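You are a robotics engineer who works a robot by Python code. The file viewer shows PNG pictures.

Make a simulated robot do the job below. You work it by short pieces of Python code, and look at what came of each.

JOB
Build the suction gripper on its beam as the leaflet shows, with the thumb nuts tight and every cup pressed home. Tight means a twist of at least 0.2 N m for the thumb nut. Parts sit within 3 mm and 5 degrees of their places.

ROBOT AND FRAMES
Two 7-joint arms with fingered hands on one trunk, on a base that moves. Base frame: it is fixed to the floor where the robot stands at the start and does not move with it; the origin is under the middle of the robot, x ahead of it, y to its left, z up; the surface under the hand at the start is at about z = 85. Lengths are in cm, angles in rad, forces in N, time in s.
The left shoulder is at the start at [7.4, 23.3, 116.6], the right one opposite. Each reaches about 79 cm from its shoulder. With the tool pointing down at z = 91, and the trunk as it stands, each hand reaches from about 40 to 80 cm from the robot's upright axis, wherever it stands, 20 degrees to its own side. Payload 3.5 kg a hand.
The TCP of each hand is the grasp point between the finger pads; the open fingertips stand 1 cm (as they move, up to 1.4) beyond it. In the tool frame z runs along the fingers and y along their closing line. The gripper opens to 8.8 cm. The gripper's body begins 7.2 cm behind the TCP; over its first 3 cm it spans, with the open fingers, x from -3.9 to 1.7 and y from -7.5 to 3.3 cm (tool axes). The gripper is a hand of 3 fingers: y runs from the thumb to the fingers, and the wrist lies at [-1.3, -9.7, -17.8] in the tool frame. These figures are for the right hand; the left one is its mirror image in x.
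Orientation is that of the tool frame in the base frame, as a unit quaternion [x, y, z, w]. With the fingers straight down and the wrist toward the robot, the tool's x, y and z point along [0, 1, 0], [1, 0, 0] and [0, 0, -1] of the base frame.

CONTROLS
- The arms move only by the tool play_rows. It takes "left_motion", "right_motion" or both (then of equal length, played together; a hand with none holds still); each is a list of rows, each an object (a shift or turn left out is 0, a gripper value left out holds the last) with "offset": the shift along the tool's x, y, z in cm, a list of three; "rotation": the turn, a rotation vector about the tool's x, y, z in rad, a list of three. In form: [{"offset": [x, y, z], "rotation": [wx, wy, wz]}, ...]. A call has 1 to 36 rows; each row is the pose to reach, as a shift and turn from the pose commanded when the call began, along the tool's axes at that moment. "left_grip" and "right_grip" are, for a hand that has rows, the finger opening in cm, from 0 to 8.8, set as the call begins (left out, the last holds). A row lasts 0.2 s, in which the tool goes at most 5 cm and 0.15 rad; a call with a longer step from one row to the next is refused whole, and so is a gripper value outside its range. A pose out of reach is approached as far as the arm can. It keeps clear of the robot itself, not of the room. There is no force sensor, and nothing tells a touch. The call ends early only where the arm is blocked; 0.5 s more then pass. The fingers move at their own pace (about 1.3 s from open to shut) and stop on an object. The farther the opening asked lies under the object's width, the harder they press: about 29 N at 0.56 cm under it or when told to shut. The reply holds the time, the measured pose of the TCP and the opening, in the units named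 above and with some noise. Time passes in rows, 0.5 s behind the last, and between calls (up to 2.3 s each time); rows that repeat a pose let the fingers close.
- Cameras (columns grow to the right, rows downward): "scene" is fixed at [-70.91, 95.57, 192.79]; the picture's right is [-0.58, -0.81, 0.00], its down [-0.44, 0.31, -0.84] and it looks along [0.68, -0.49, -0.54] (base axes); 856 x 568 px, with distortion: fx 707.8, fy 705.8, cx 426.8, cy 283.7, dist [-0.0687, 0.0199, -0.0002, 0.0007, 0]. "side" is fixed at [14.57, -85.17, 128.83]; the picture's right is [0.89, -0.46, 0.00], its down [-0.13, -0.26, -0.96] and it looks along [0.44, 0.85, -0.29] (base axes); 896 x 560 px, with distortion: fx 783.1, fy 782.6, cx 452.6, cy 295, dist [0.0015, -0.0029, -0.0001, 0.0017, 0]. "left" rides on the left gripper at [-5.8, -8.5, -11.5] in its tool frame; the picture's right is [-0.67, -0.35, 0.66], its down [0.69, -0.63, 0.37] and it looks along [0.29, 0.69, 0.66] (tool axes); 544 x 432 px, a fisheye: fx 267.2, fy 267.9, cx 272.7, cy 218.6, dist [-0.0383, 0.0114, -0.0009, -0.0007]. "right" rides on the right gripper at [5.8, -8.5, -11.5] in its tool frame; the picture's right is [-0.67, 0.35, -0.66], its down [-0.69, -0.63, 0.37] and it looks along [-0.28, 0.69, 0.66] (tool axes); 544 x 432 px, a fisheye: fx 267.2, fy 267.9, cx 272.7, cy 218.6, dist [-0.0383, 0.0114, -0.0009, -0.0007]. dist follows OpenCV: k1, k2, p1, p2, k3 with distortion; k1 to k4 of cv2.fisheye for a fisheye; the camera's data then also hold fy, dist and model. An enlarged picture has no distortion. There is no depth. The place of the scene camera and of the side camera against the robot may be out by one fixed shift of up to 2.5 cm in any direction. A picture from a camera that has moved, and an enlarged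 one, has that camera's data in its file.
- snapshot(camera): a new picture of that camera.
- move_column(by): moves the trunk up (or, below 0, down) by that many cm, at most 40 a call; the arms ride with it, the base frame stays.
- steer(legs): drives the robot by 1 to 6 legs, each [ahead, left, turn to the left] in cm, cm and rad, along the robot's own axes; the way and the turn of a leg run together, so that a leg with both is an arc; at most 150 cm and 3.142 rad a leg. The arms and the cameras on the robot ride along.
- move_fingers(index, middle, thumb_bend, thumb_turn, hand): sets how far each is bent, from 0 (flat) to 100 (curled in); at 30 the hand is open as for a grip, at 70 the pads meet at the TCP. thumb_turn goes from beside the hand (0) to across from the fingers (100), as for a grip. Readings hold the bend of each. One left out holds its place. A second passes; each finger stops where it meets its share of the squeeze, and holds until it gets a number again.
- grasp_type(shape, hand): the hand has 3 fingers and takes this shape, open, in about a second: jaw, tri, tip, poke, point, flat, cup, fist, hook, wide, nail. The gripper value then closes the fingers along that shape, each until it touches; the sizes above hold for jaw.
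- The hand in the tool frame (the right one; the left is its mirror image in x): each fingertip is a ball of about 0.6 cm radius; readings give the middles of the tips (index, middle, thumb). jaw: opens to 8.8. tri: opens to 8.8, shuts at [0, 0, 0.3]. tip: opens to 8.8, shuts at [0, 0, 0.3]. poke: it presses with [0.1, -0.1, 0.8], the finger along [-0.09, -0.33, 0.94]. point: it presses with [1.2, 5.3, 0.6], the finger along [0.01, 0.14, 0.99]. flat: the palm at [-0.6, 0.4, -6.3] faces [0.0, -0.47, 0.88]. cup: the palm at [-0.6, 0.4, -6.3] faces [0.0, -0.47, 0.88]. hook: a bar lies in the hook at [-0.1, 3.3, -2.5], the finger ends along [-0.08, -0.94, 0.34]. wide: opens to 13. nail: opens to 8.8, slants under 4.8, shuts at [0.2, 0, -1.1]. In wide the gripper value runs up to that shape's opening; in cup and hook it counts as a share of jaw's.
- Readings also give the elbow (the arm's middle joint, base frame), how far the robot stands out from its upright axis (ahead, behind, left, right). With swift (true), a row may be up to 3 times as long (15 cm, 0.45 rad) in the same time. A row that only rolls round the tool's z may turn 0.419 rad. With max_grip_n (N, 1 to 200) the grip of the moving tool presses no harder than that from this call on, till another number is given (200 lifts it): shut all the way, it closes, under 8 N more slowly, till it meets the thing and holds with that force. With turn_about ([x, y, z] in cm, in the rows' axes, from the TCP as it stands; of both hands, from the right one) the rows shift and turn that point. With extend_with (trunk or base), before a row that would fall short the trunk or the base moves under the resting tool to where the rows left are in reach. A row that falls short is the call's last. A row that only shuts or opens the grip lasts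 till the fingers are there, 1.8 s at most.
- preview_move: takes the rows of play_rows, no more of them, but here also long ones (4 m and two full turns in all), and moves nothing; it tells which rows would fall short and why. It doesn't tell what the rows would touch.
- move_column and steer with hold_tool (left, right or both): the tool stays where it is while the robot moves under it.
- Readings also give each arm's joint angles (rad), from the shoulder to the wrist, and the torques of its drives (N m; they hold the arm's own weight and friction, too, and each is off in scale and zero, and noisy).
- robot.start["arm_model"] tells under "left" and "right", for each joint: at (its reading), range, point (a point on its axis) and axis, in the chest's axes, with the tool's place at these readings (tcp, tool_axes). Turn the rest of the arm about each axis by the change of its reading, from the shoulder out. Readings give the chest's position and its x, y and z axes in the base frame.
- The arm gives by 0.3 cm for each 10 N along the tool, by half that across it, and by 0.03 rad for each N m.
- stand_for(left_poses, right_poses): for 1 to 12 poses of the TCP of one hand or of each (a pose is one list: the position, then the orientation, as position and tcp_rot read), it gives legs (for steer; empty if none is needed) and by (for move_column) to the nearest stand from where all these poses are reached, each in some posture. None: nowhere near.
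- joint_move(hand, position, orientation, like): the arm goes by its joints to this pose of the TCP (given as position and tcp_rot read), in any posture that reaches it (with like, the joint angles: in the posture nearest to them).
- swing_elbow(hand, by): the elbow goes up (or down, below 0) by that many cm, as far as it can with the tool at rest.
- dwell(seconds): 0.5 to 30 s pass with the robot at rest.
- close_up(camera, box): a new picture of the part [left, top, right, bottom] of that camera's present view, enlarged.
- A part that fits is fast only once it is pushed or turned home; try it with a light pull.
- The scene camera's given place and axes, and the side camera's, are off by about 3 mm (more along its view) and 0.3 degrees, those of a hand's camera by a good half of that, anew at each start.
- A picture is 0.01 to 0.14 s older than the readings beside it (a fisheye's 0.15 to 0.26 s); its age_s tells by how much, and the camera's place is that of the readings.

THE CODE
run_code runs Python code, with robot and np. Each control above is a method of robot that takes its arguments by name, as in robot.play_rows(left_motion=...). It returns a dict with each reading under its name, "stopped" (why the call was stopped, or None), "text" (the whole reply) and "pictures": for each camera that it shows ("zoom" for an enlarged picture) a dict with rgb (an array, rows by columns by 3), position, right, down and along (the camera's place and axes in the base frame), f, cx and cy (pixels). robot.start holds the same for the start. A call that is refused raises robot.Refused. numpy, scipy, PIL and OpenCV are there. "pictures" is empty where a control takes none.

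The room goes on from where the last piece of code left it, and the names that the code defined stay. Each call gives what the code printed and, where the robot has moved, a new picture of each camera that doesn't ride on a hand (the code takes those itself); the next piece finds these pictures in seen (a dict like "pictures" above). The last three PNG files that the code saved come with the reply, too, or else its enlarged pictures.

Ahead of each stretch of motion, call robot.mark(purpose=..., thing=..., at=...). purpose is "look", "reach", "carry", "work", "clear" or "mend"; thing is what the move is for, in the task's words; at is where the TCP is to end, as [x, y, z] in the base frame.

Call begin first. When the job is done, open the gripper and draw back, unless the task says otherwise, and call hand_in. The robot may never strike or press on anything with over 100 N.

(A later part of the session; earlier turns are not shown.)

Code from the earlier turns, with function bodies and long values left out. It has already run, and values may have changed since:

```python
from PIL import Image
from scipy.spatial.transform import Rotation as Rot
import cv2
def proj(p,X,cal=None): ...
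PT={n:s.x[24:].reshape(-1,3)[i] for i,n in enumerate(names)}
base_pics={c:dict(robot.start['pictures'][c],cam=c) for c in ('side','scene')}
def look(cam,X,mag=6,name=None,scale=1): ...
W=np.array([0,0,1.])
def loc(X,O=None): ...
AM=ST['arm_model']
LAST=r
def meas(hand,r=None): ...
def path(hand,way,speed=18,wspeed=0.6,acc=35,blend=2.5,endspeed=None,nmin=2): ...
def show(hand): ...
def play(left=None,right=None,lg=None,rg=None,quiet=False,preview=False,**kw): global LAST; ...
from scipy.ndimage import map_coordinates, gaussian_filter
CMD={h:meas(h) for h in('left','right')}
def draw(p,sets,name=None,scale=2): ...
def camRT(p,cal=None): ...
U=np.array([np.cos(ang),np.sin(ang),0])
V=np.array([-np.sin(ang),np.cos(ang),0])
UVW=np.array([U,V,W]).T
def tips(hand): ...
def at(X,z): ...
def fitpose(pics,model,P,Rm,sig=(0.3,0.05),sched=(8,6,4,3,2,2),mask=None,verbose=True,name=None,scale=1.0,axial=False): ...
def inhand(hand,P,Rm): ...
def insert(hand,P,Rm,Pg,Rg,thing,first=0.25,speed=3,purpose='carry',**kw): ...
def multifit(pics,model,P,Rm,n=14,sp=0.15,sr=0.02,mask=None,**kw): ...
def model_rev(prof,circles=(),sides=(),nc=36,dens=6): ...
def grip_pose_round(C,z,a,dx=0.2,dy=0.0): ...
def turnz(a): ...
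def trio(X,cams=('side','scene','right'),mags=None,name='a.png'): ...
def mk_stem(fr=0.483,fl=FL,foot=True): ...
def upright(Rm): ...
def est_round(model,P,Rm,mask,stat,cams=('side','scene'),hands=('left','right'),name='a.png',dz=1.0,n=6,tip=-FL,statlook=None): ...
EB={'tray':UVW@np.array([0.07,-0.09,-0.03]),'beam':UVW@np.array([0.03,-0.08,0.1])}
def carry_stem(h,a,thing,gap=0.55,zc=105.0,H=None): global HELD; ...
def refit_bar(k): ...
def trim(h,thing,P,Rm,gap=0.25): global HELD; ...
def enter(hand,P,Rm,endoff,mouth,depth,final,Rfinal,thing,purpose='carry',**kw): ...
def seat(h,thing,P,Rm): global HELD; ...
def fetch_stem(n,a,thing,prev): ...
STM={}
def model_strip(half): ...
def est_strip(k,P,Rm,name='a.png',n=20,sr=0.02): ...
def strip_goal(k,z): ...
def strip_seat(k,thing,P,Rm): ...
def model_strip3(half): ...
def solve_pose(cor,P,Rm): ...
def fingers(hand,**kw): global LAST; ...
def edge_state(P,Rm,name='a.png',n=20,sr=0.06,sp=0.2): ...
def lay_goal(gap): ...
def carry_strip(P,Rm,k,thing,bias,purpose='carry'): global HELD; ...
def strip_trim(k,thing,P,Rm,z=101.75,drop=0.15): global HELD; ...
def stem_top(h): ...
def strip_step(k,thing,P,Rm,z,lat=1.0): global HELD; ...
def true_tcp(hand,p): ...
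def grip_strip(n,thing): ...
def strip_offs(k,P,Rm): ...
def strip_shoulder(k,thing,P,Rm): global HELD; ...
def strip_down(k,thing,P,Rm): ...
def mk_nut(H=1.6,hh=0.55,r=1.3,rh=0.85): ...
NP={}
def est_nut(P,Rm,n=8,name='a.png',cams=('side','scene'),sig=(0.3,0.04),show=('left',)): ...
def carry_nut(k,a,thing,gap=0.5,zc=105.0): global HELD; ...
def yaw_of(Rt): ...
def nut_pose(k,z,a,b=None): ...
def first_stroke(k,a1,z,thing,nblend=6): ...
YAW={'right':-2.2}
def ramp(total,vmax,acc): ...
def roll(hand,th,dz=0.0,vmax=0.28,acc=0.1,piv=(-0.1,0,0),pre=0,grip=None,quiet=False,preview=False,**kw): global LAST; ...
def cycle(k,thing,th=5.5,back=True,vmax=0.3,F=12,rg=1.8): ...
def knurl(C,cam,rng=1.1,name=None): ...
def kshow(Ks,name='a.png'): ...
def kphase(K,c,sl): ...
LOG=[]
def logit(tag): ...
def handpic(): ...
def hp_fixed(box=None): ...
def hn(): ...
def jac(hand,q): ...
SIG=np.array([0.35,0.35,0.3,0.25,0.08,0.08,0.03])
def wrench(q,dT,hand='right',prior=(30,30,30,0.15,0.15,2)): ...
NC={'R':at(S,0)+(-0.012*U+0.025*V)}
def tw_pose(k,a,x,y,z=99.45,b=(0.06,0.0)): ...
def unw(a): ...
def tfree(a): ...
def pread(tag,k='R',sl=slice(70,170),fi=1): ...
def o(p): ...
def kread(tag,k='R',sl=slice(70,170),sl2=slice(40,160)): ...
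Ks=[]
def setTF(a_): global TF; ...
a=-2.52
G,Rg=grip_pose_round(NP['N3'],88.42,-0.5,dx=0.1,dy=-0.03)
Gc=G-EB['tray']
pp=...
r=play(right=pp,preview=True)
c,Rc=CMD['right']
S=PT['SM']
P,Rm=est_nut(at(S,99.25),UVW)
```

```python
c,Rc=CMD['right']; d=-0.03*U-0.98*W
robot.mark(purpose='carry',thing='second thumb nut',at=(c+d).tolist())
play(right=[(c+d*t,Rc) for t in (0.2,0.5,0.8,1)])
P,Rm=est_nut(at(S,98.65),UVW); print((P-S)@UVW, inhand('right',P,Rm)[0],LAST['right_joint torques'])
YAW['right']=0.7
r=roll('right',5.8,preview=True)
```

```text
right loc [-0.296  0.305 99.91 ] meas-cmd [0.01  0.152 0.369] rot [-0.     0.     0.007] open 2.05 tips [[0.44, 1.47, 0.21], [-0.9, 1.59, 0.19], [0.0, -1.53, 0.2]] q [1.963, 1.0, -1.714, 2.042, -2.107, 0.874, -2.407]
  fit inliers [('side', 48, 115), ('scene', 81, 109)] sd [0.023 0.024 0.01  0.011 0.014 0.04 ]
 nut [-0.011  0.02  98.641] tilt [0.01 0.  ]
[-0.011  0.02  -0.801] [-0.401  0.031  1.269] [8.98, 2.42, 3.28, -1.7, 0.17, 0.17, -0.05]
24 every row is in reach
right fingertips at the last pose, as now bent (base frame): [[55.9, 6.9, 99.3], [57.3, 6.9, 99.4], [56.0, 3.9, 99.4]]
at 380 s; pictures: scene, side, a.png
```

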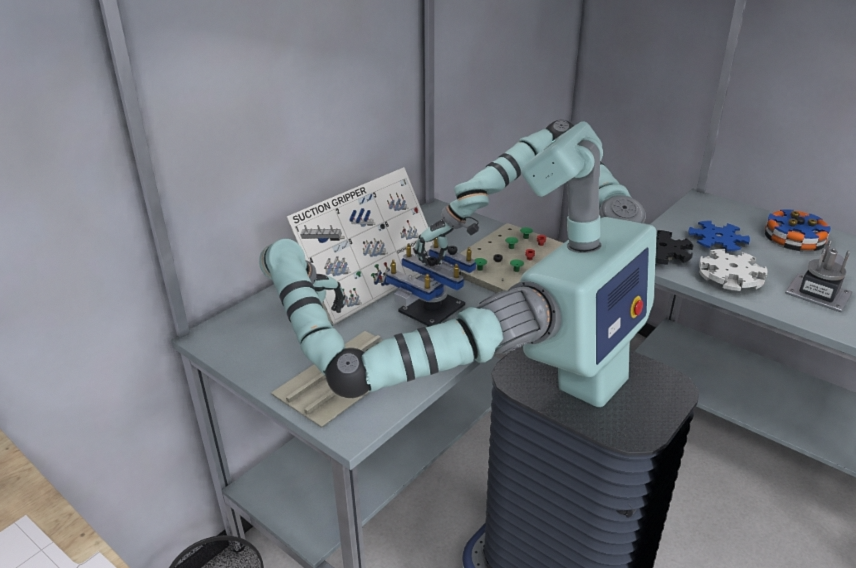

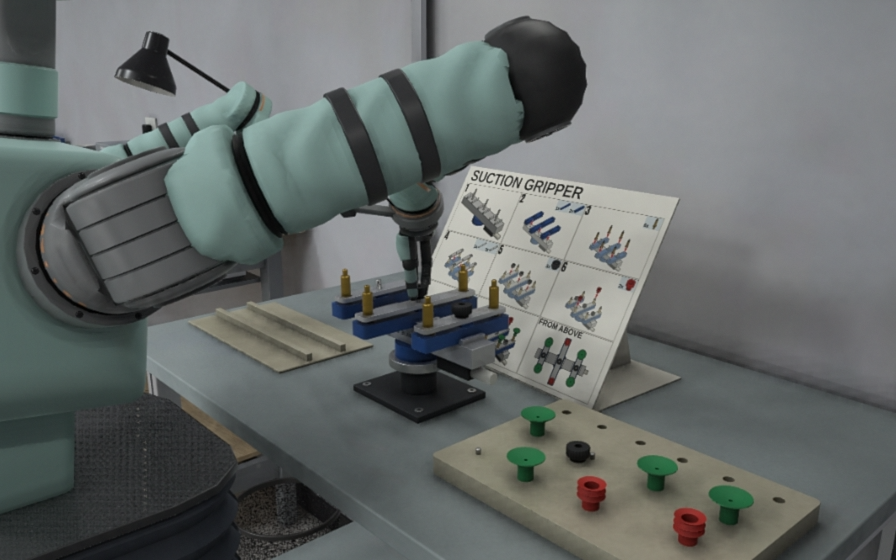

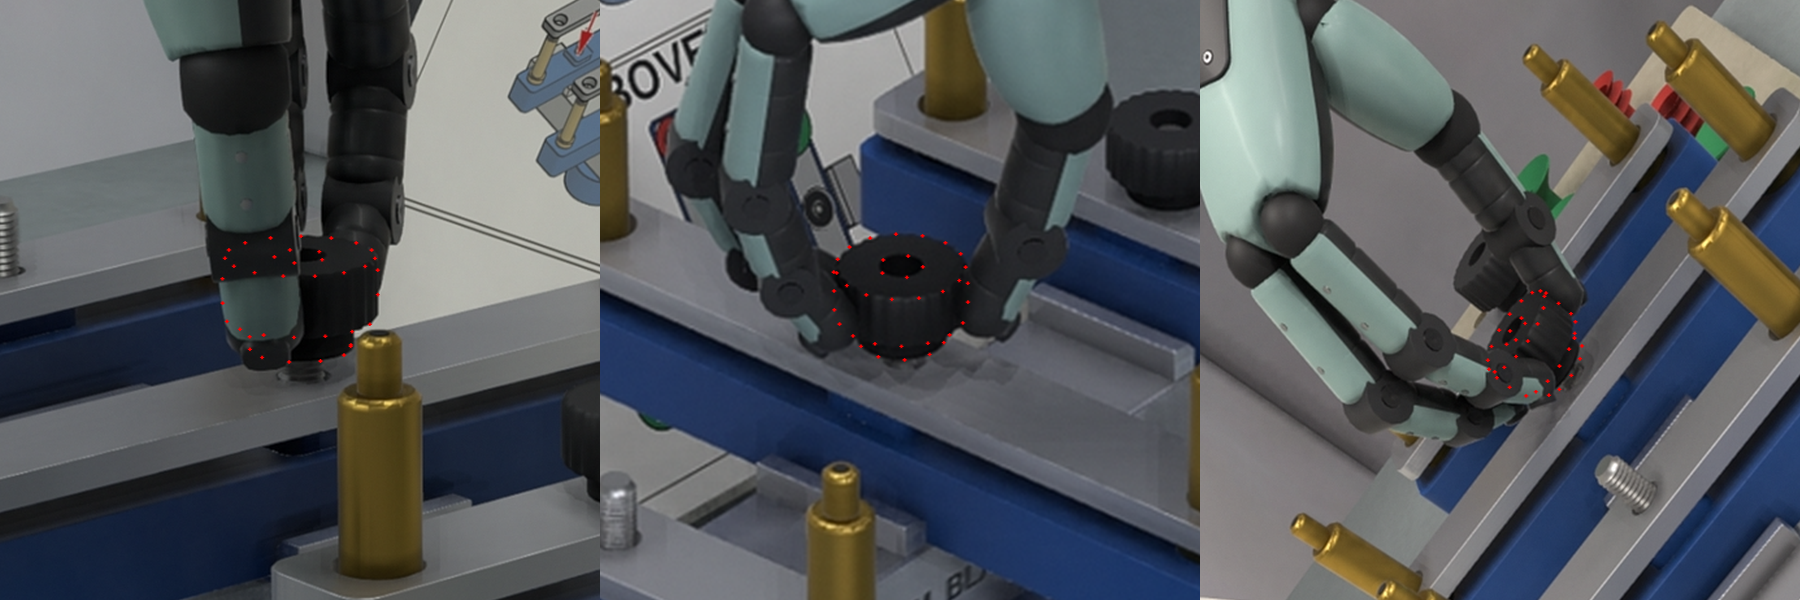

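```python
def roll(hand,th,dz=0.0,vmax=0.28,acc=0.1,piv=(-0.1,0,0),pre=0,grip=None,quiet=False,preview=False,shift=(0,0),**kw):
    """th>0: clockwise seen from above; dz>0: down; shift: of the pivot, in the tool's axes at the start"""
    global LAST
    T=np.r_[np.zeros(pre),ramp(th,vmax,acc)]; sh=np.array([shift[0],shift[1],dz],float)
    rows=[dict(offset=[float(x) for x in sh*t/th],rotation=[0,0,float(t)]) for t in T]
    a={hand+'_motion':rows}
    if preview: r=robot.preview_move(**a); print(len(rows),r['text']); return r
    if grip is not None: a[hand+'_grip']=grip
    r=robot.play_rows(**a,turn_about=[float(x) for x in piv],**kw); LAST=r
    P0,R0=CMD[hand]; R1=R0@turnz(th); pv=np.array(piv,float)
    CMD[hand]=(P0+R0@(pv+sh)-R1@pv,R1); YAW[hand]-=th
    if r['stopped'] or 'short' in r['text']: print('!!',r['text']); CMD[hand]=meas(hand)
    if not quiet: show(hand); print('   torques',r[hand+'_joint torques'])
    return r
def pivot(k):
    Pc,Rc=CMD['right']; return Rc.T@(at(NC[k],Pc[2])-0.05*U-0.03*V-Pc)*[1,1,0]
def back(k,th,zn,vmax=0.3):
    pv=np.array([-0.1,0,0]); sh=pivot(k)-pv
    r=roll('right',-th,dz=CMD['right'][0][2]-(zn+1.2),shift=sh[:2],vmax=vmax,pre=1,grip=3.4,quiet=True); assert not r['stopped']; logit('free '+k)
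    P,Rm=est_nut(at(PT['S'+k],zn),UVW,n=4); print(r['clock'],r['right_elbow'],'nut z',round(P[2],3),'TCP',loc(meas('right')[0])); return P[2]
NC['M']=at(S,0)-0.01*U+0.02*V
print(pivot('M'))
robot.mark(purpose='work',thing='second thumb nut',at=CMD['right'][0].tolist())
r=roll('right',5.8,dz=0.03,vmax=0.27,acc=0.06,piv=pivot('M')); assert not r['stopped']; print(r['right_elbow'])
zn=back('M',5.8,98.53)
```

```text
[-0.283  0.083 -0.   ]
right loc [-0.47   0.155 99.66 ] meas-cmd [-0.117  0.134  0.149] rot [-0.002  0.001  0.009] open 2.11 tips [[0.42, 1.5, 0.25], [-0.9, 1.59, 0.19], [0.0, -1.53, 0.2]] q [1.166, 0.738, -0.677, 1.883, -2.293, 1.623, 2.66]
   torques [11.08, 5.27, 5.31, -0.64, -0.63, -0.5, -0.07]
[50.09, -30.46, 106.33]
  fit inliers [('side', 43, 115), ('scene', 95, 109)] sd [0.026 0.025 0.01  0.013 0.015 0.04 ]
 nut [-0.029  0.036 98.543] tilt [ 0.021 -0.013]
391.7 [49.71, -30.41, 127.58] nut z 98.543 TCP [-0.132  0.22  99.85 ]
at 392 s; pictures: scene, side, a.png
```

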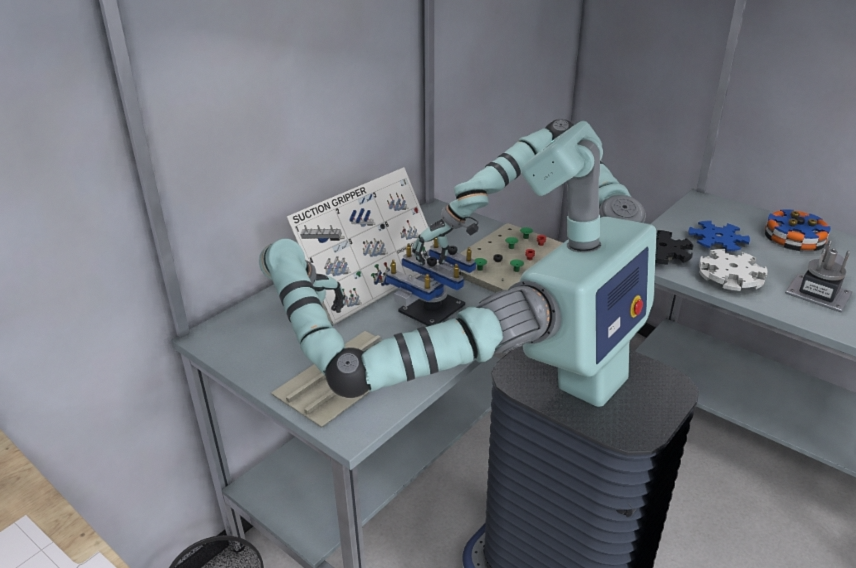

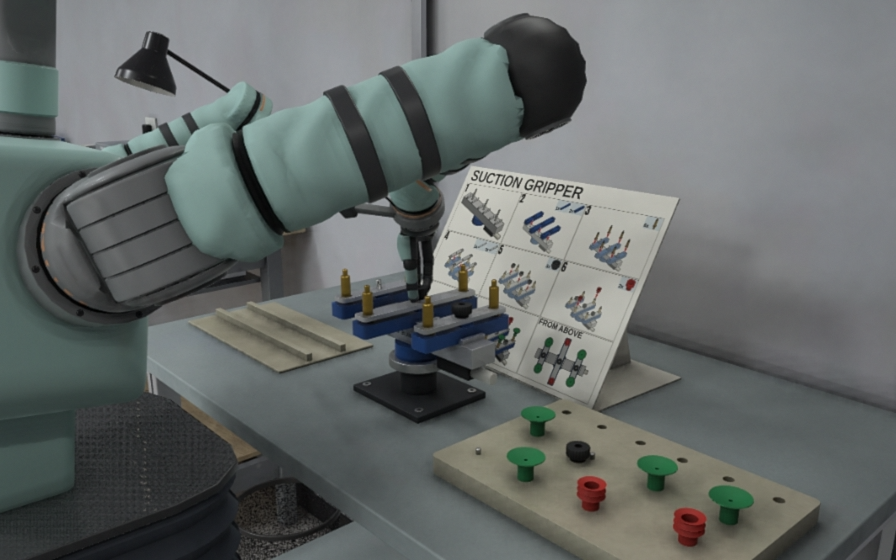

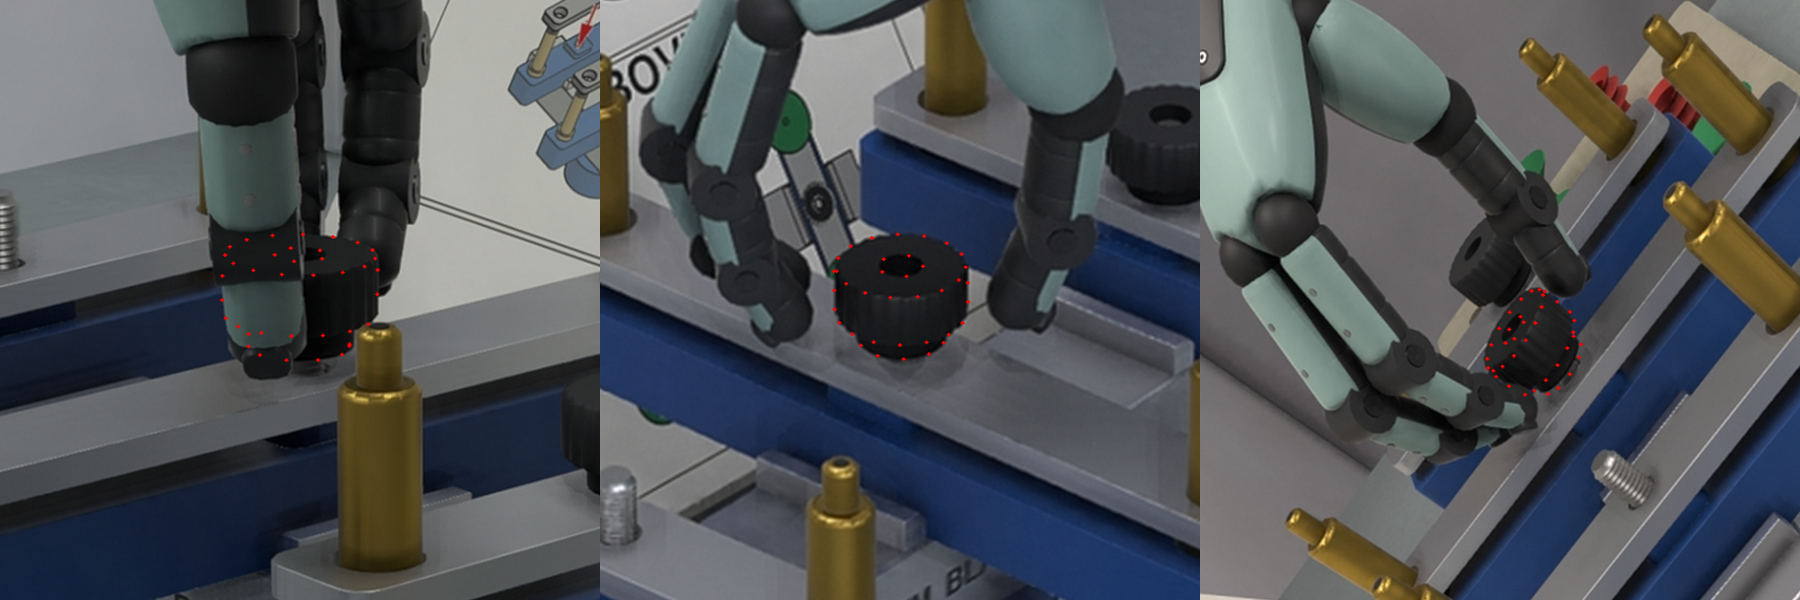

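```python
NC['M']=at(S,0)-0.03*U+0.02*V
for i in range(3):
    robot.mark(purpose='work',thing='second thumb nut',at=CMD['right'][0].tolist())
    r=roll('right',5.8,dz=0.11,vmax=0.3,pre=1,grip=1.8,max_grip_n=12); assert not r['stopped']
    zn=back('M',5.8,zn-0.11)
```

```text
right loc [-0.261  0.006 99.82 ] meas-cmd [-0.108 -0.021  0.2  ] rot [ 0.001  0.002 -0.001] open 1.91 tips [[0.51, 1.47, 0.29], [-0.81, 1.48, 0.26], [-0.02, -1.55, 0.18]] q [1.171, 0.74, -0.682, 1.881, -2.295, 1.621, 2.67]
   torques [13.43, 2.97, 5.48, -0.01, -0.06, -0.65, 0.01]
  fit inliers [('side', 42, 114), ('scene', 97, 108)] sd [0.022 0.021 0.01  0.011 0.014 0.04 ]
 nut [-0.039  0.048 98.434] tilt [ 0.019 -0.013]
403.2 [49.66, -30.41, 127.39] nut z 98.434 TCP [-0.092  0.137 99.54 ]
right loc [-0.162 -0.051 99.58 ] meas-cmd [ 0.01  -0.079  0.057] rot [ 0.004 -0.001  0.007] open 2.06 tips [[0.57, 1.52, 0.35], [-0.91, 1.6, 0.2], [-0.06, -1.6, 0.21]] q [1.171, 0.749, -0.691, 1.878, -2.274, 1.599, 2.669]
   torques [13.12, 4.91, 6.48, -0.54, -0.69, -1.04, -0.1]
  fit inliers [('side', 44, 114), ('scene', 96, 108)] sd [0.021 0.022 0.01  0.011 0.014 0.04 ]
 nut [-0.036  0.038 98.311] tilt [ 0.015 -0.005]
415.2 [49.42, -30.29, 127.66] nut z 98.311 TCP [-0.08  -0.093 99.51 ]
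right loc [-0.149 -0.116 99.41 ] meas-cmd [ 0.024 -0.144 -0.004] rot [-0.002  0.001  0.003] open 2.07 tips [[0.46, 1.51, 0.33], [-0.91, 1.62, 0.29], [0.0, -1.61, 0.17]] q [1.176, 0.754, -0.705, 1.88, -2.274, 1.59, 2.679]
   torques [12.41, 3.9, 5.45, -0.26, -0.18, -0.42, -0.03]
  fit inliers [('side', 47, 114), ('scene', 85, 108)] sd [0.022 0.022 0.01  0.011 0.015 0.04 ]
 nut [-0.014  0.024 98.192] tilt [0.001 0.005]
426.7 [49.55, -30.42, 127.5] nut z 98.192 TCP [-0.098  0.036 99.49 ]
at 427 s; pictures: scene, side, a.png
```

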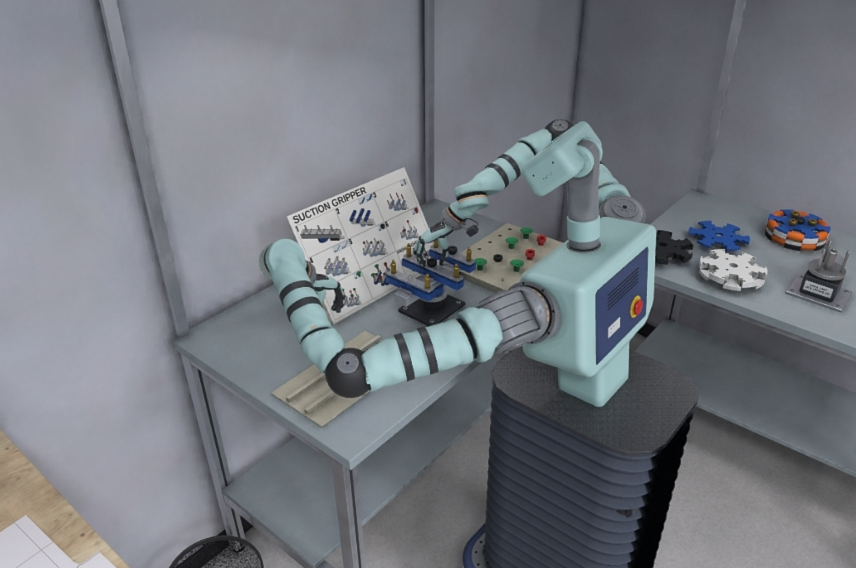

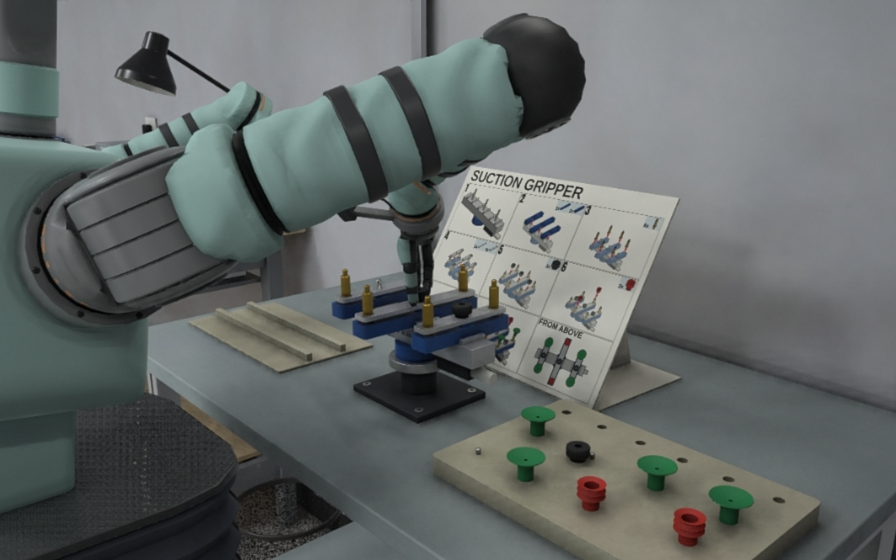

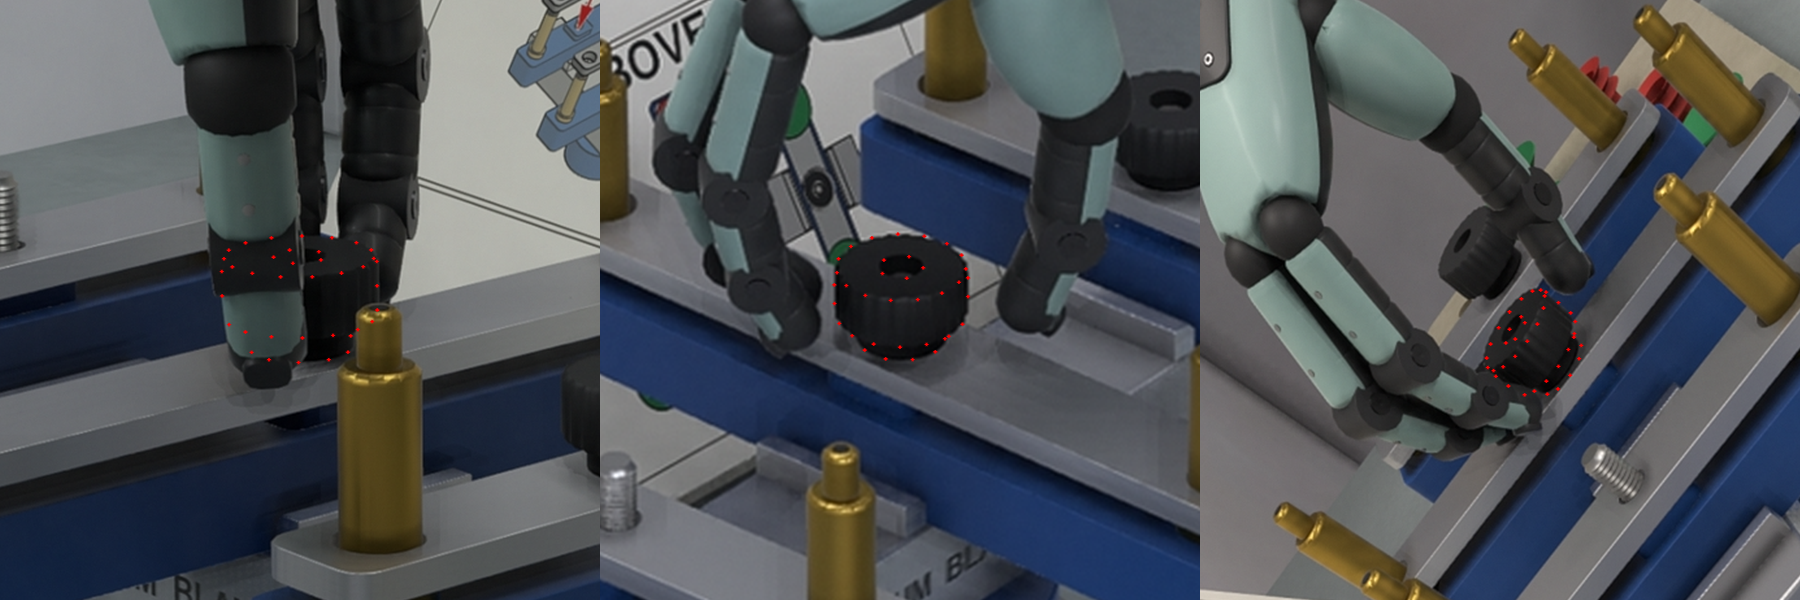

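```python
def rib(k):
    """phase of the knurl (rad, mod 0.262) from the unhidden part in the two fixed cameras"""
    Cc=at(NC[k],98.14); Pm,Rt=meas('right'); pts=[]
    for t in np.array(LAST['right_fingertips']):
        s=np.sign(t[1]); kn=[t,t+[0,1.2*s,-1.7],t+[0,1.9*s,-4],t+[0,1.0*s,-8]]
        for p0,p1 in zip(kn,kn[1:]): pts+=[Pm+Rt@(p0+(p1-p0)*u) for u in np.linspace(0,1,5)]
    for h in STM: pts+=[STM[h][0]+W*z for z in np.linspace(1,4.5,6)]
    pts=np.array(pts); out={}; K={}
    for c in ('scene','side'):
        A,I=knurl(Cc,c); K[c]=(A,I); cam=camRT(base_pics[c])[1]
        X=Cc+1.3*(np.cos(A)[:,None]*U+np.sin(A)[:,None]*V)+1.05*W; D=cam-X; D/=np.linalg.norm(D,axis=1,keepdims=True)
        R_=pts[None]-X[:,None]; s=np.maximum((R_*D[:,None]).sum(2),0); dist=np.linalg.norm(R_-s[...,None]*D[:,None],axis=2).min(1)
        y=I.mean(0); m=gaussian_filter(((dist>1.0)&(I.max(0)<70))*1.0,5)**3*np.sqrt(np.hanning(len(A)))
        y=y-gaussian_filter(y*m,12)/np.maximum(gaussian_filter(m,12),1e-6); z=np.sum(y*m*np.exp(-24j*A)); out[c]=(round(-np.angle(z)/24,3),round(abs(z)))
    Ks.append(K); return out
def tread(tag,k):
    ph=rib(k); logit(tag)
    w,sd,res=wrench(LAST['right_joint angles'],np.array(LAST['right_joint torques'])-TFun(),prior=(30,30,30,0.12,0.06,2))
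    Pm,Rt=meas('right'); r=Rt.T@(at(NC[k],Pm[2])-Pm); t=np.array(LAST['right_fingertips'])-r
    print(tag,round(unw(yaw_of(CMD['right'][1])),2),'ribs',{c:(float(v[0]),v[1]) for c,v in ph.items()},'F',w[:3].round(1),'twist',round(w[5]-(r[0]*w[1]-r[1]*w[0])/100,2),'nut',r[:2].round(2),'trail',np.round(np.degrees(np.arctan(t[:,0]/t[:,1]))),'thumb x',LAST['right_fingertips'][2][0],'z',round(Pm[2],2),'j7',LAST['right_joint torques'][6])
# gravity model of the right arm from the unloaded readings
def grav_rows(q,ch):
    m=AM['right']; Rm=np.eye(3); t=np.zeros(3); fr=[];pts=[];axs=[]
    for i in range(7):
        a=np.array(m['axis'][i]);a=a/np.linalg.norm(a);p=np.array(m['point'][i]); pts.append(Rm@p+t);axs.append(Rm@a)
        Ri=Rot.from_rotvec(a*(q[i]-m['at'][i])).as_matrix(); t=Rm@(p-Ri@p)+t; Rm=Rm@Ri; fr.append(Rm)
    g=ch.T@np.array([0,0,9.81]); M=np.zeros((7,7*4+7))
    for i in range(7):
        for l in range(i,7):
            M[i,4*l]=axs[i]@np.cross((pts[l]-pts[i])/100,g)
            for j in range(3): M[i,4*l+1+j]=axs[i]@np.cross(fr[l][:,j]*0.1,g)
        M[i,28+i]=1
    return M
GD=[(q,T,ch) for t,q,T,ch,m,c in LOG if 'free' in t and T[4]<0.3 and T[4]>-0.5]
chd=np.array(LAST['chest axes']).T
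GD+=[(np.array(q),np.array(T),chd) for q,T in [([1.82,1.751,-1.349,2.264,-1.997,1.33,-2.655],[6.55,1.28,4.98,-3.09,-0.24,-0.32,-0.01]),([1.918,1.246,-1.717,2.162,-2.183,0.949,-2.354],[10.0,2.09,5.18,-2.27,-0.3,-0.26,0.07]),([1.738,1.251,-1.487,2.183,-2.272,1.101,-2.492],[10.42,3.49,5.83,-2.38,-0.34,-0.23,0.0]),([1.983,1.005,-1.709,2.037,-2.07,0.881,-2.433],[11.78,2.88,5.5,-2.61,-0.26,-0.31,0.02]),([1.564,0.74,-1.178,1.257,-1.941,2.442,0.257],[14.97,4.47,4.8,-1.75,-0.16,-0.09,-0.06]),([1.656,0.709,-1.323,1.22,-1.963,2.519,-0.012],[15.23,4.62,4.7,-1.92,-0.05,0.08,0.02])]]
def fitgrav():
    global GP
    A_=np.vstack([grav_rows(q,ch)/SIG[:,None] for q,T,ch in GD]); b_=np.concatenate([T/SIG for q,T,ch in GD])
    pri=np.r_[np.full(28,1.5),0.5,0.5,0.5,0.5,0.1,0.1,0.05]; GP=np.linalg.solve(A_.T@A_+np.diag(1/pri**2),A_.T@b_); print(len(GD),'rms',np.sqrt((((A_@GP-b_).reshape(-1,7)*SIG)**2).mean(0)))
fitgrav()
def TFun(): return grav_rows(np.array(LAST['right_joint angles']),np.array(LAST['chest axes']).T)@GP
Ks=[]; tread('free M','M')
robot.mark(purpose='work',thing='second thumb nut',at=CMD['right'][0].tolist())
r=roll('right',2.4,dz=0.02,vmax=0.28,pre=1,grip=1.8,max_grip_n=12); tread('run','M')
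print('earlier states with this model:')
for t,q,T,ch,m,c in LOG:
    if t in('t1','t2','t3','t','shut','turn','drag','grip'):
        w,sd,res=wrench(q,T-grav_rows(q,ch)@GP,prior=(30,30,30,0.12,0.06,2)); r_=m[1].T@(at(NC['R'],m[0][2])-m[0]); print(t,round(yaw_of(c[1]),2),w[:3].round(1),round(w[5]-(r_[0]*w[1]-r_[1]*w[0])/100,2))
```

```text
21 rms [0.363 0.395 0.176 0.285 0.081 0.095 0.035]
free M 0.7 ribs {'scene': (-0.128, 65), 'side': (-0.0, 0)} F [-0.2  0.6  0.3] twist 0.02 nut [-0.06  0.04] trail [ 13. -20.  -1.] thumb x 0.0 z 99.49 j7 0.04
right loc [ 0.08  -0.229 99.32 ] meas-cmd [ 0.061 -0.206 -0.061] rot [-0.007  0.005 -0.003] open 2.0 tips [[0.64, 1.43, 0.19], [-0.9, 1.42, 0.24], [0.05, -1.69, 0.16]] q [2.103, 0.382, -1.841, 1.34, -1.991, 2.267, -1.056]
   torques [12.91, 4.85, 4.2, -3.16, 0.34, 0.51, -0.02]
run -1.7 ribs {'scene': (-0.09, 39), 'side': (0.117, 12)} F [-2.4  0.3  0.5] twist 0.07 nut [-0.14 -0.23] trail [ 25. -25.  -8.] thumb x 0.05 z 99.32 j7 -0.02
earlier states with this model:
t1 -2.14 [-2.9  1.8 -1. ] 0.09
t2 -2.32 [-2.4  0.7 -1.3] 0.12
t3 -2.5 [-3.5  0.1 -0.7] 0.26
grip -2.06 [ 1.1 -0.3 -0.8] 0.01
t -2.46 [ 5.5  8.  -0.3] -0.03
grip -2.06 [-1.2  1.8 -0.4] -0.01
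t -2.38 [ -6.6 -10.6  -0.1] 0.0
shut -2.38 [ -7.2 -10.3  -0.5] 0.01
t -2.58 [ -9.2 -13.6  -1.5] 0.19
t -2.78 [-14.7  -9.9  -0.7] 0.16
t -2.98 [-18.  -10.7  -1.8] 0.24
t -3.06 [-26.9 -12.8  -2. ] 0.16
grip -1.57 [-5.2  0.7 -1.9] -0.05
drag -1.57 [-20.1 -11.9   0.9] -0.02
turn -1.97 [-22.6 -10.4  -0.6] 0.15
turn -2.27 [-23.5  -5.1  -0.6] 0.18
turn -2.52 [-29.4  -3.9   1. ] 0.1
at 430 s; pictures: scene, side, 1543_zoom.png, 1544_zoom.png, 1545_zoom.png
```

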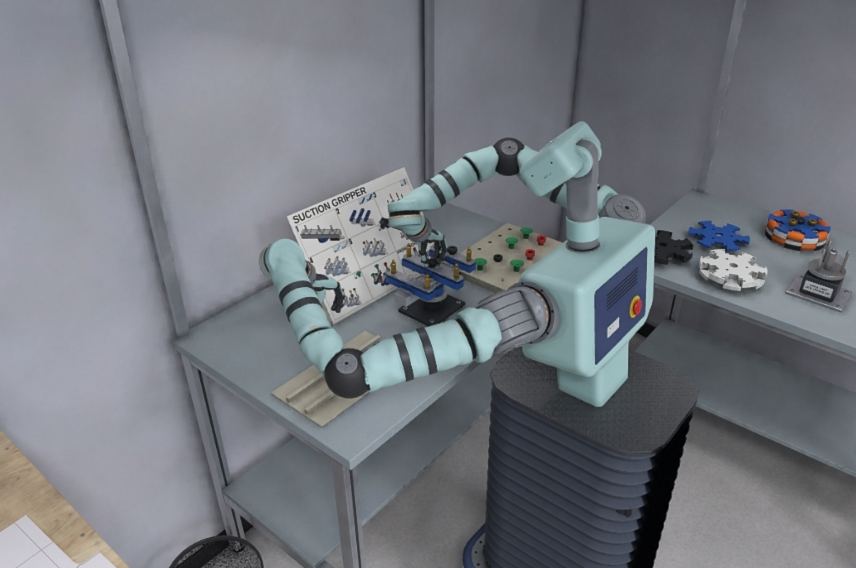

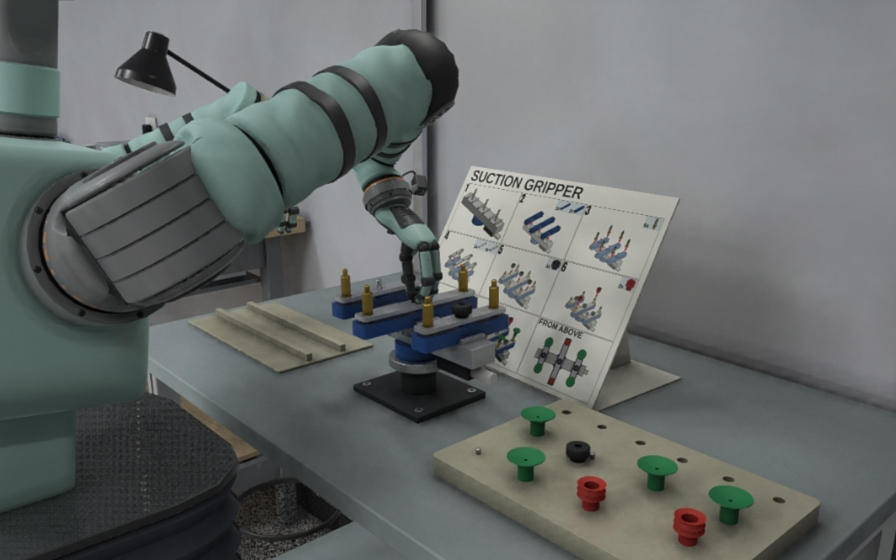

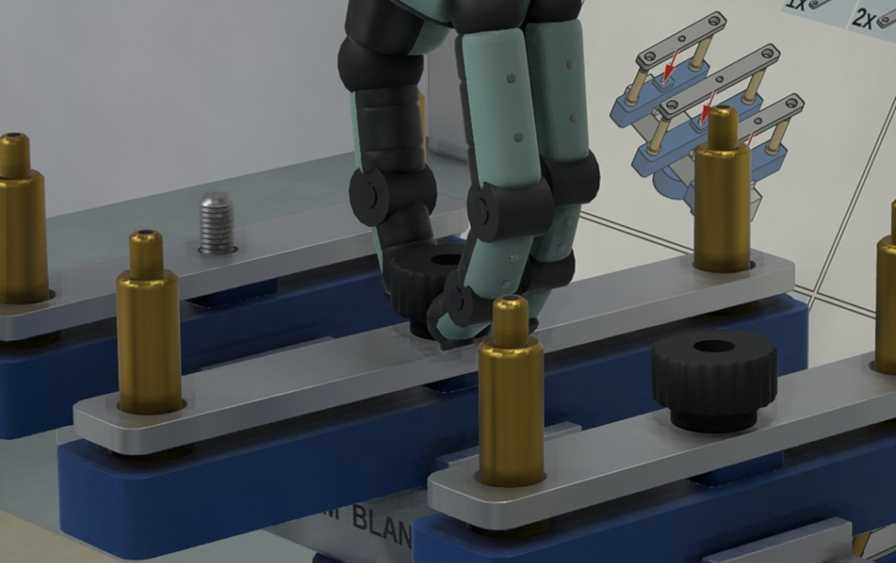

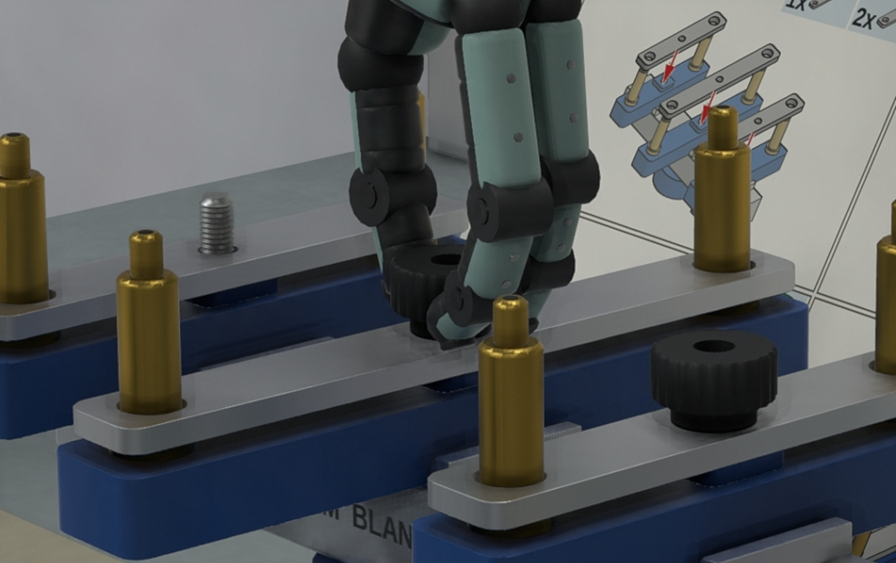

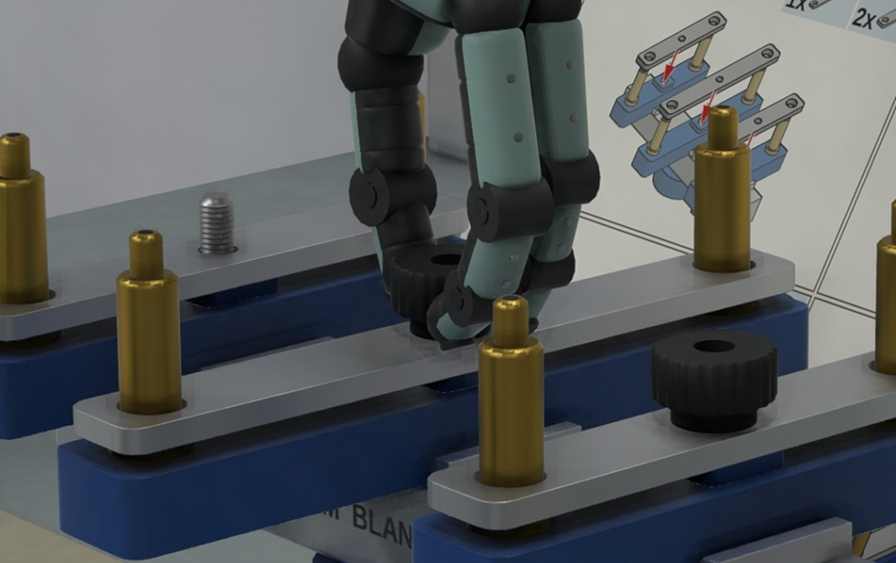

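```python
a=-1.7
def tstep(k,da,x,y,z=99.42,**kw):
    a0=unw(yaw_of(CMD['right'][1])); Pc,Rc=CMD['right']; p0=Rc.T@(Pc+0.06*U-at(NC[k],Pc[2])); n=max(2,int(np.ceil(abs(da)/0.11)))
    rows=[tw_pose(k,a0-da*u,p0[0]+(x-p0[0])*u,p0[1]+(y-p0[1])*u,z=z) for u in np.arange(1,n+1)/n]
    return play(right=rows,quiet=True,**kw)
robot.mark(purpose='work',thing='second thumb nut',at=CMD['right'][0].tolist())
tstep('M',0.2,-0.1,-0.5,rg=0,max_grip_n=200); tread('s','M')
tstep('M',0.2,-0.5,-1.1); tread('s','M')
for i in range(3):
    tstep('M',0.2,-0.6,-1.15); tread('s','M')
kshow(Ks,'c.png'); trio(at(S,99.5),cams=('side','scene','right'))
```

```text
s -1.9 ribs {'scene': (0.031, 38), 'side': (0.027, 0)} F [-6.5 -4.  -1.2] twist -0.03 nut [-0.12  0.07] trail [ 30. -27.  -4.] thumb x -0.02 z 99.37 j7 -0.22
s -2.1 ribs {'scene': (-0.063, 51), 'side': (-0.0, 0)} F [-11.3 -13.9  -0.5] twist 0.03 nut [0.1  0.43] trail [ 25. -48.  -8.] thumb x 0.3 z 99.42 j7 -0.42
s -2.3 ribs {'scene': (-0.008, 60), 'side': (-0.0, 0)} F [-12.4 -15.1  -2. ] twist 0.03 nut [0.13 0.63] trail [ 23. -52.  -8.] thumb x 0.36 z 99.44 j7 -0.42
s -2.5 ribs {'scene': (0.126, 34), 'side': (-0.0, 0)} F [-10.3 -11.7  -0.8] twist 0.05 nut [0.14 0.7 ] trail [ 28. -57.  -7.] thumb x 0.36 z 99.4 j7 -0.34
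s -2.7 ribs {'scene': (0.0, 4), 'side': (-0.0, 0)} F [-12.6 -14.3  -2.2] twist 0.09 nut [0.16 0.65] trail [ 24. -56.  -3.] thumb x 0.25 z 99.52 j7 -0.35
at 434 s; pictures: scene, side, c.png, a.png
```

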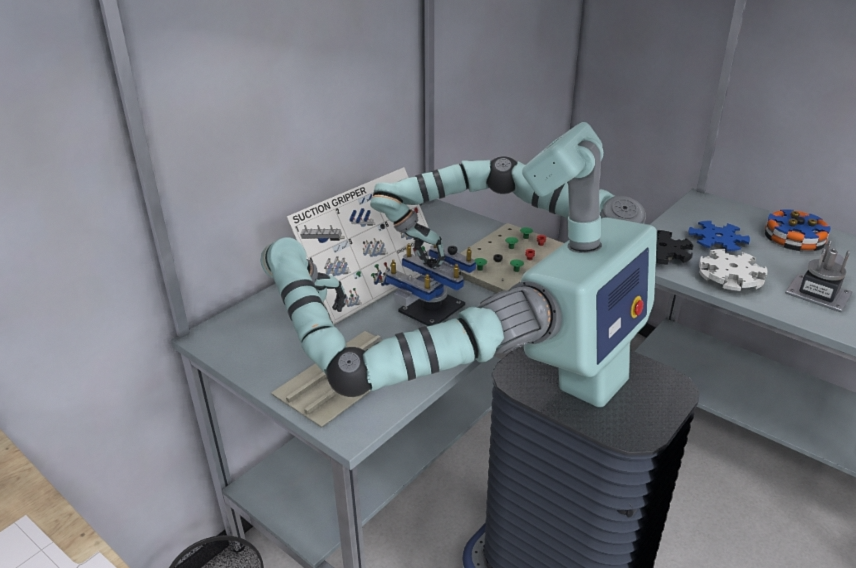

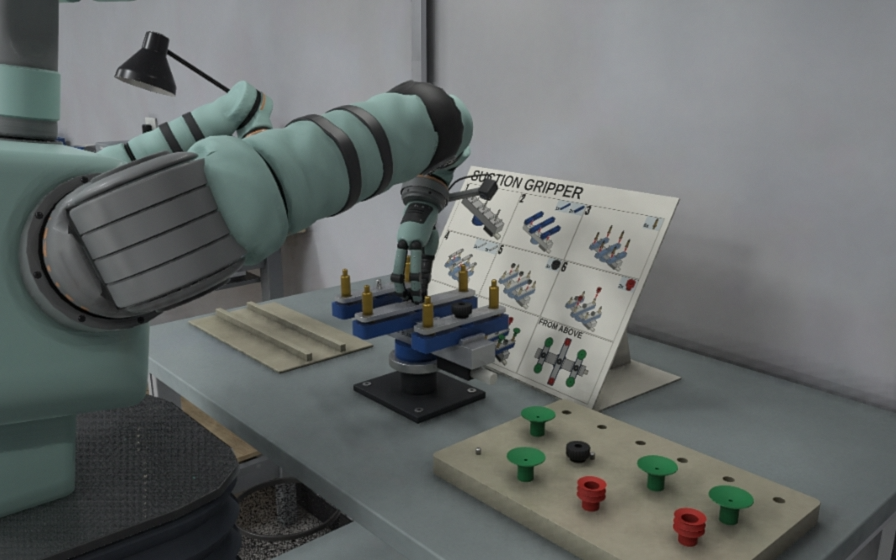

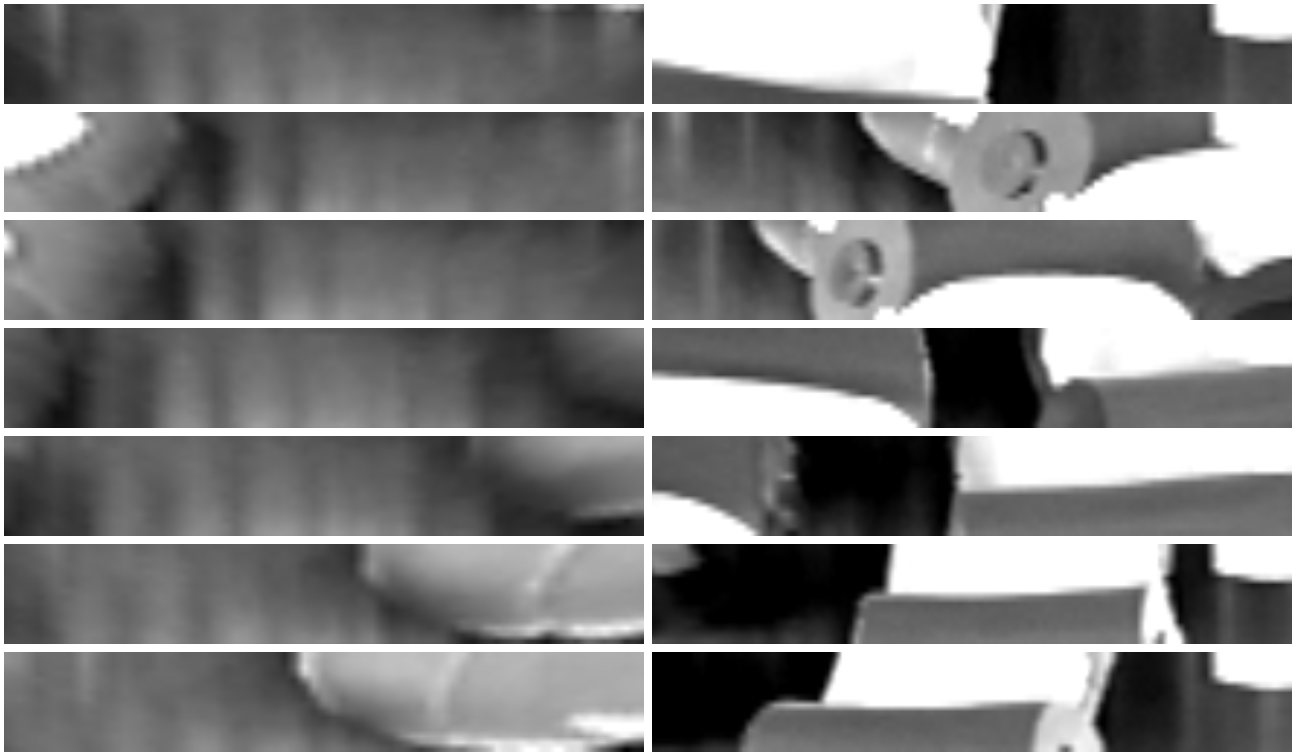

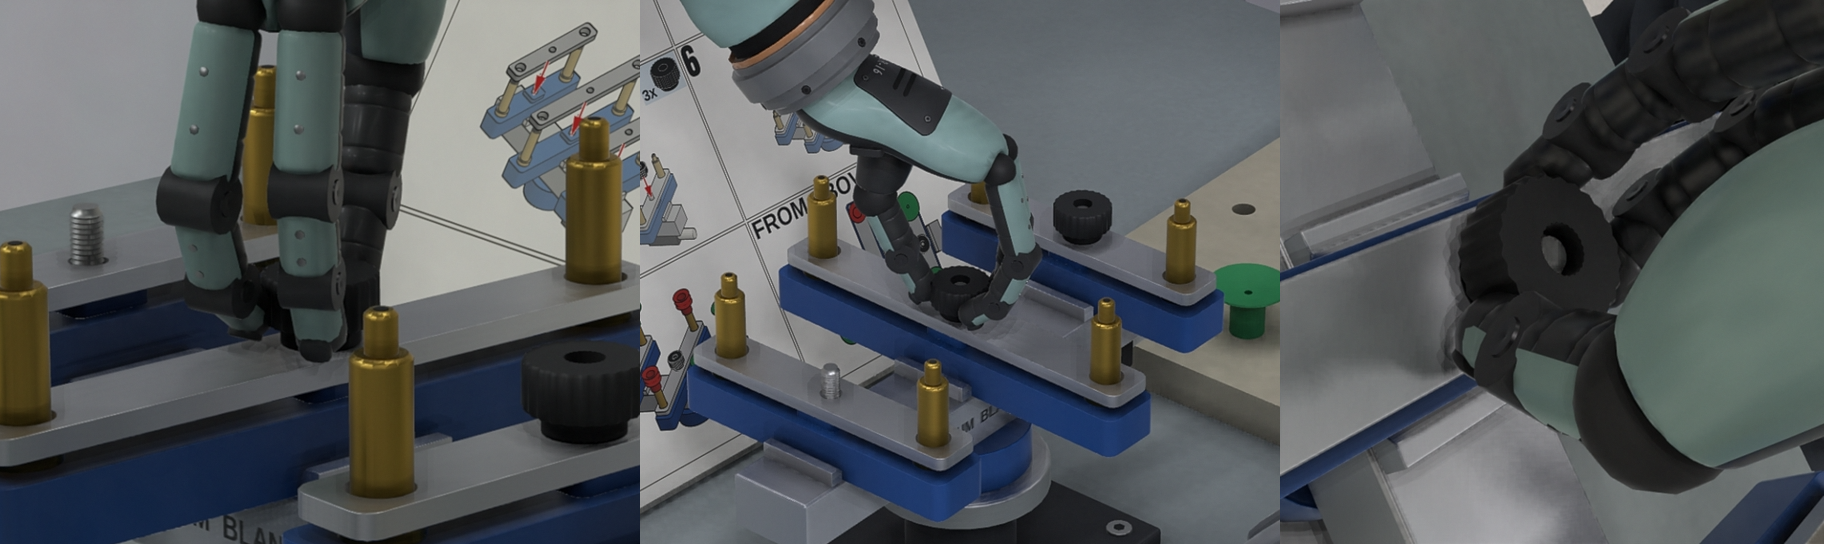

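```python
TOP=model_rev([(0,.85),(.55,.85),(.551,1.3),(1.6,1.3)],[(1.6,1.27),(1.6,0.43)],[(0.65,1.5,1.29)],nc=60,dens=9)
def ribh(k,show=False):
    Cc=at(NC[k],98.13); ps=[look('right',Cc+W*1.2,5) for _ in range(3)]; p=ps[0]
    p['rgb']=np.mean([x['rgb'] for x in ps],0).astype(np.uint8); q=dict(p,rgb=(255*(p['rgb']/255.)**0.5).astype(np.uint8))
    P1,R1=multifit([q],TOP,Cc,UVW,n=10,sp=0.12,sr=0.0,sig=(0.15,0.002)); P1,R1=fitpose([q],TOP,P1,UVW,sig=(0.1,0.002),sched=(4,3,3),verbose=False)
    g=p['rgb'].astype(float).mean(2); d=(camRT(p)[1]-P1)@UVW; a0=np.arctan2(d[1],d[0]); A=a0+np.linspace(-1.1,1.1,220)
    I=[]
    for z in np.linspace(0.9,1.5,12):
        X=P1+1.28*(np.cos(A)[:,None]*U+np.sin(A)[:,None]*V)+z*W; uv=proj(p,X); I.append(map_coordinates(g,[uv[:,1],uv[:,0]],order=1))
    I=np.array(I); HS.append(cv2.resize(np.clip((I-5)*5,0,255).astype(np.uint8),(640,80)))
    if show: draw(q,[(proj(p,TOP(R1.T@(camRT(p)[1]-P1))[0]@R1.T+P1)[::2],(255,0,0))],'b.png',1.3)
    y=I.mean(0); m=np.zeros(220); m[HW[0]:HW[1]]=np.hanning(HW[1]-HW[0]); y=y-gaussian_filter(y,12); z=np.sum(y*m*np.exp(-24j*A))
    return round(-np.angle(z)/24,3),round(abs(z))
HS=[];HW=(30,150)
print(ribh('M',True),ribh('M')); Image.fromarray(np.vstack(HS)).save('c.png')
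```

```text
(np.float64(-0.119), 73) (np.float64(-0.12), 78)
at 434 s; pictures: b.png, c.png
```

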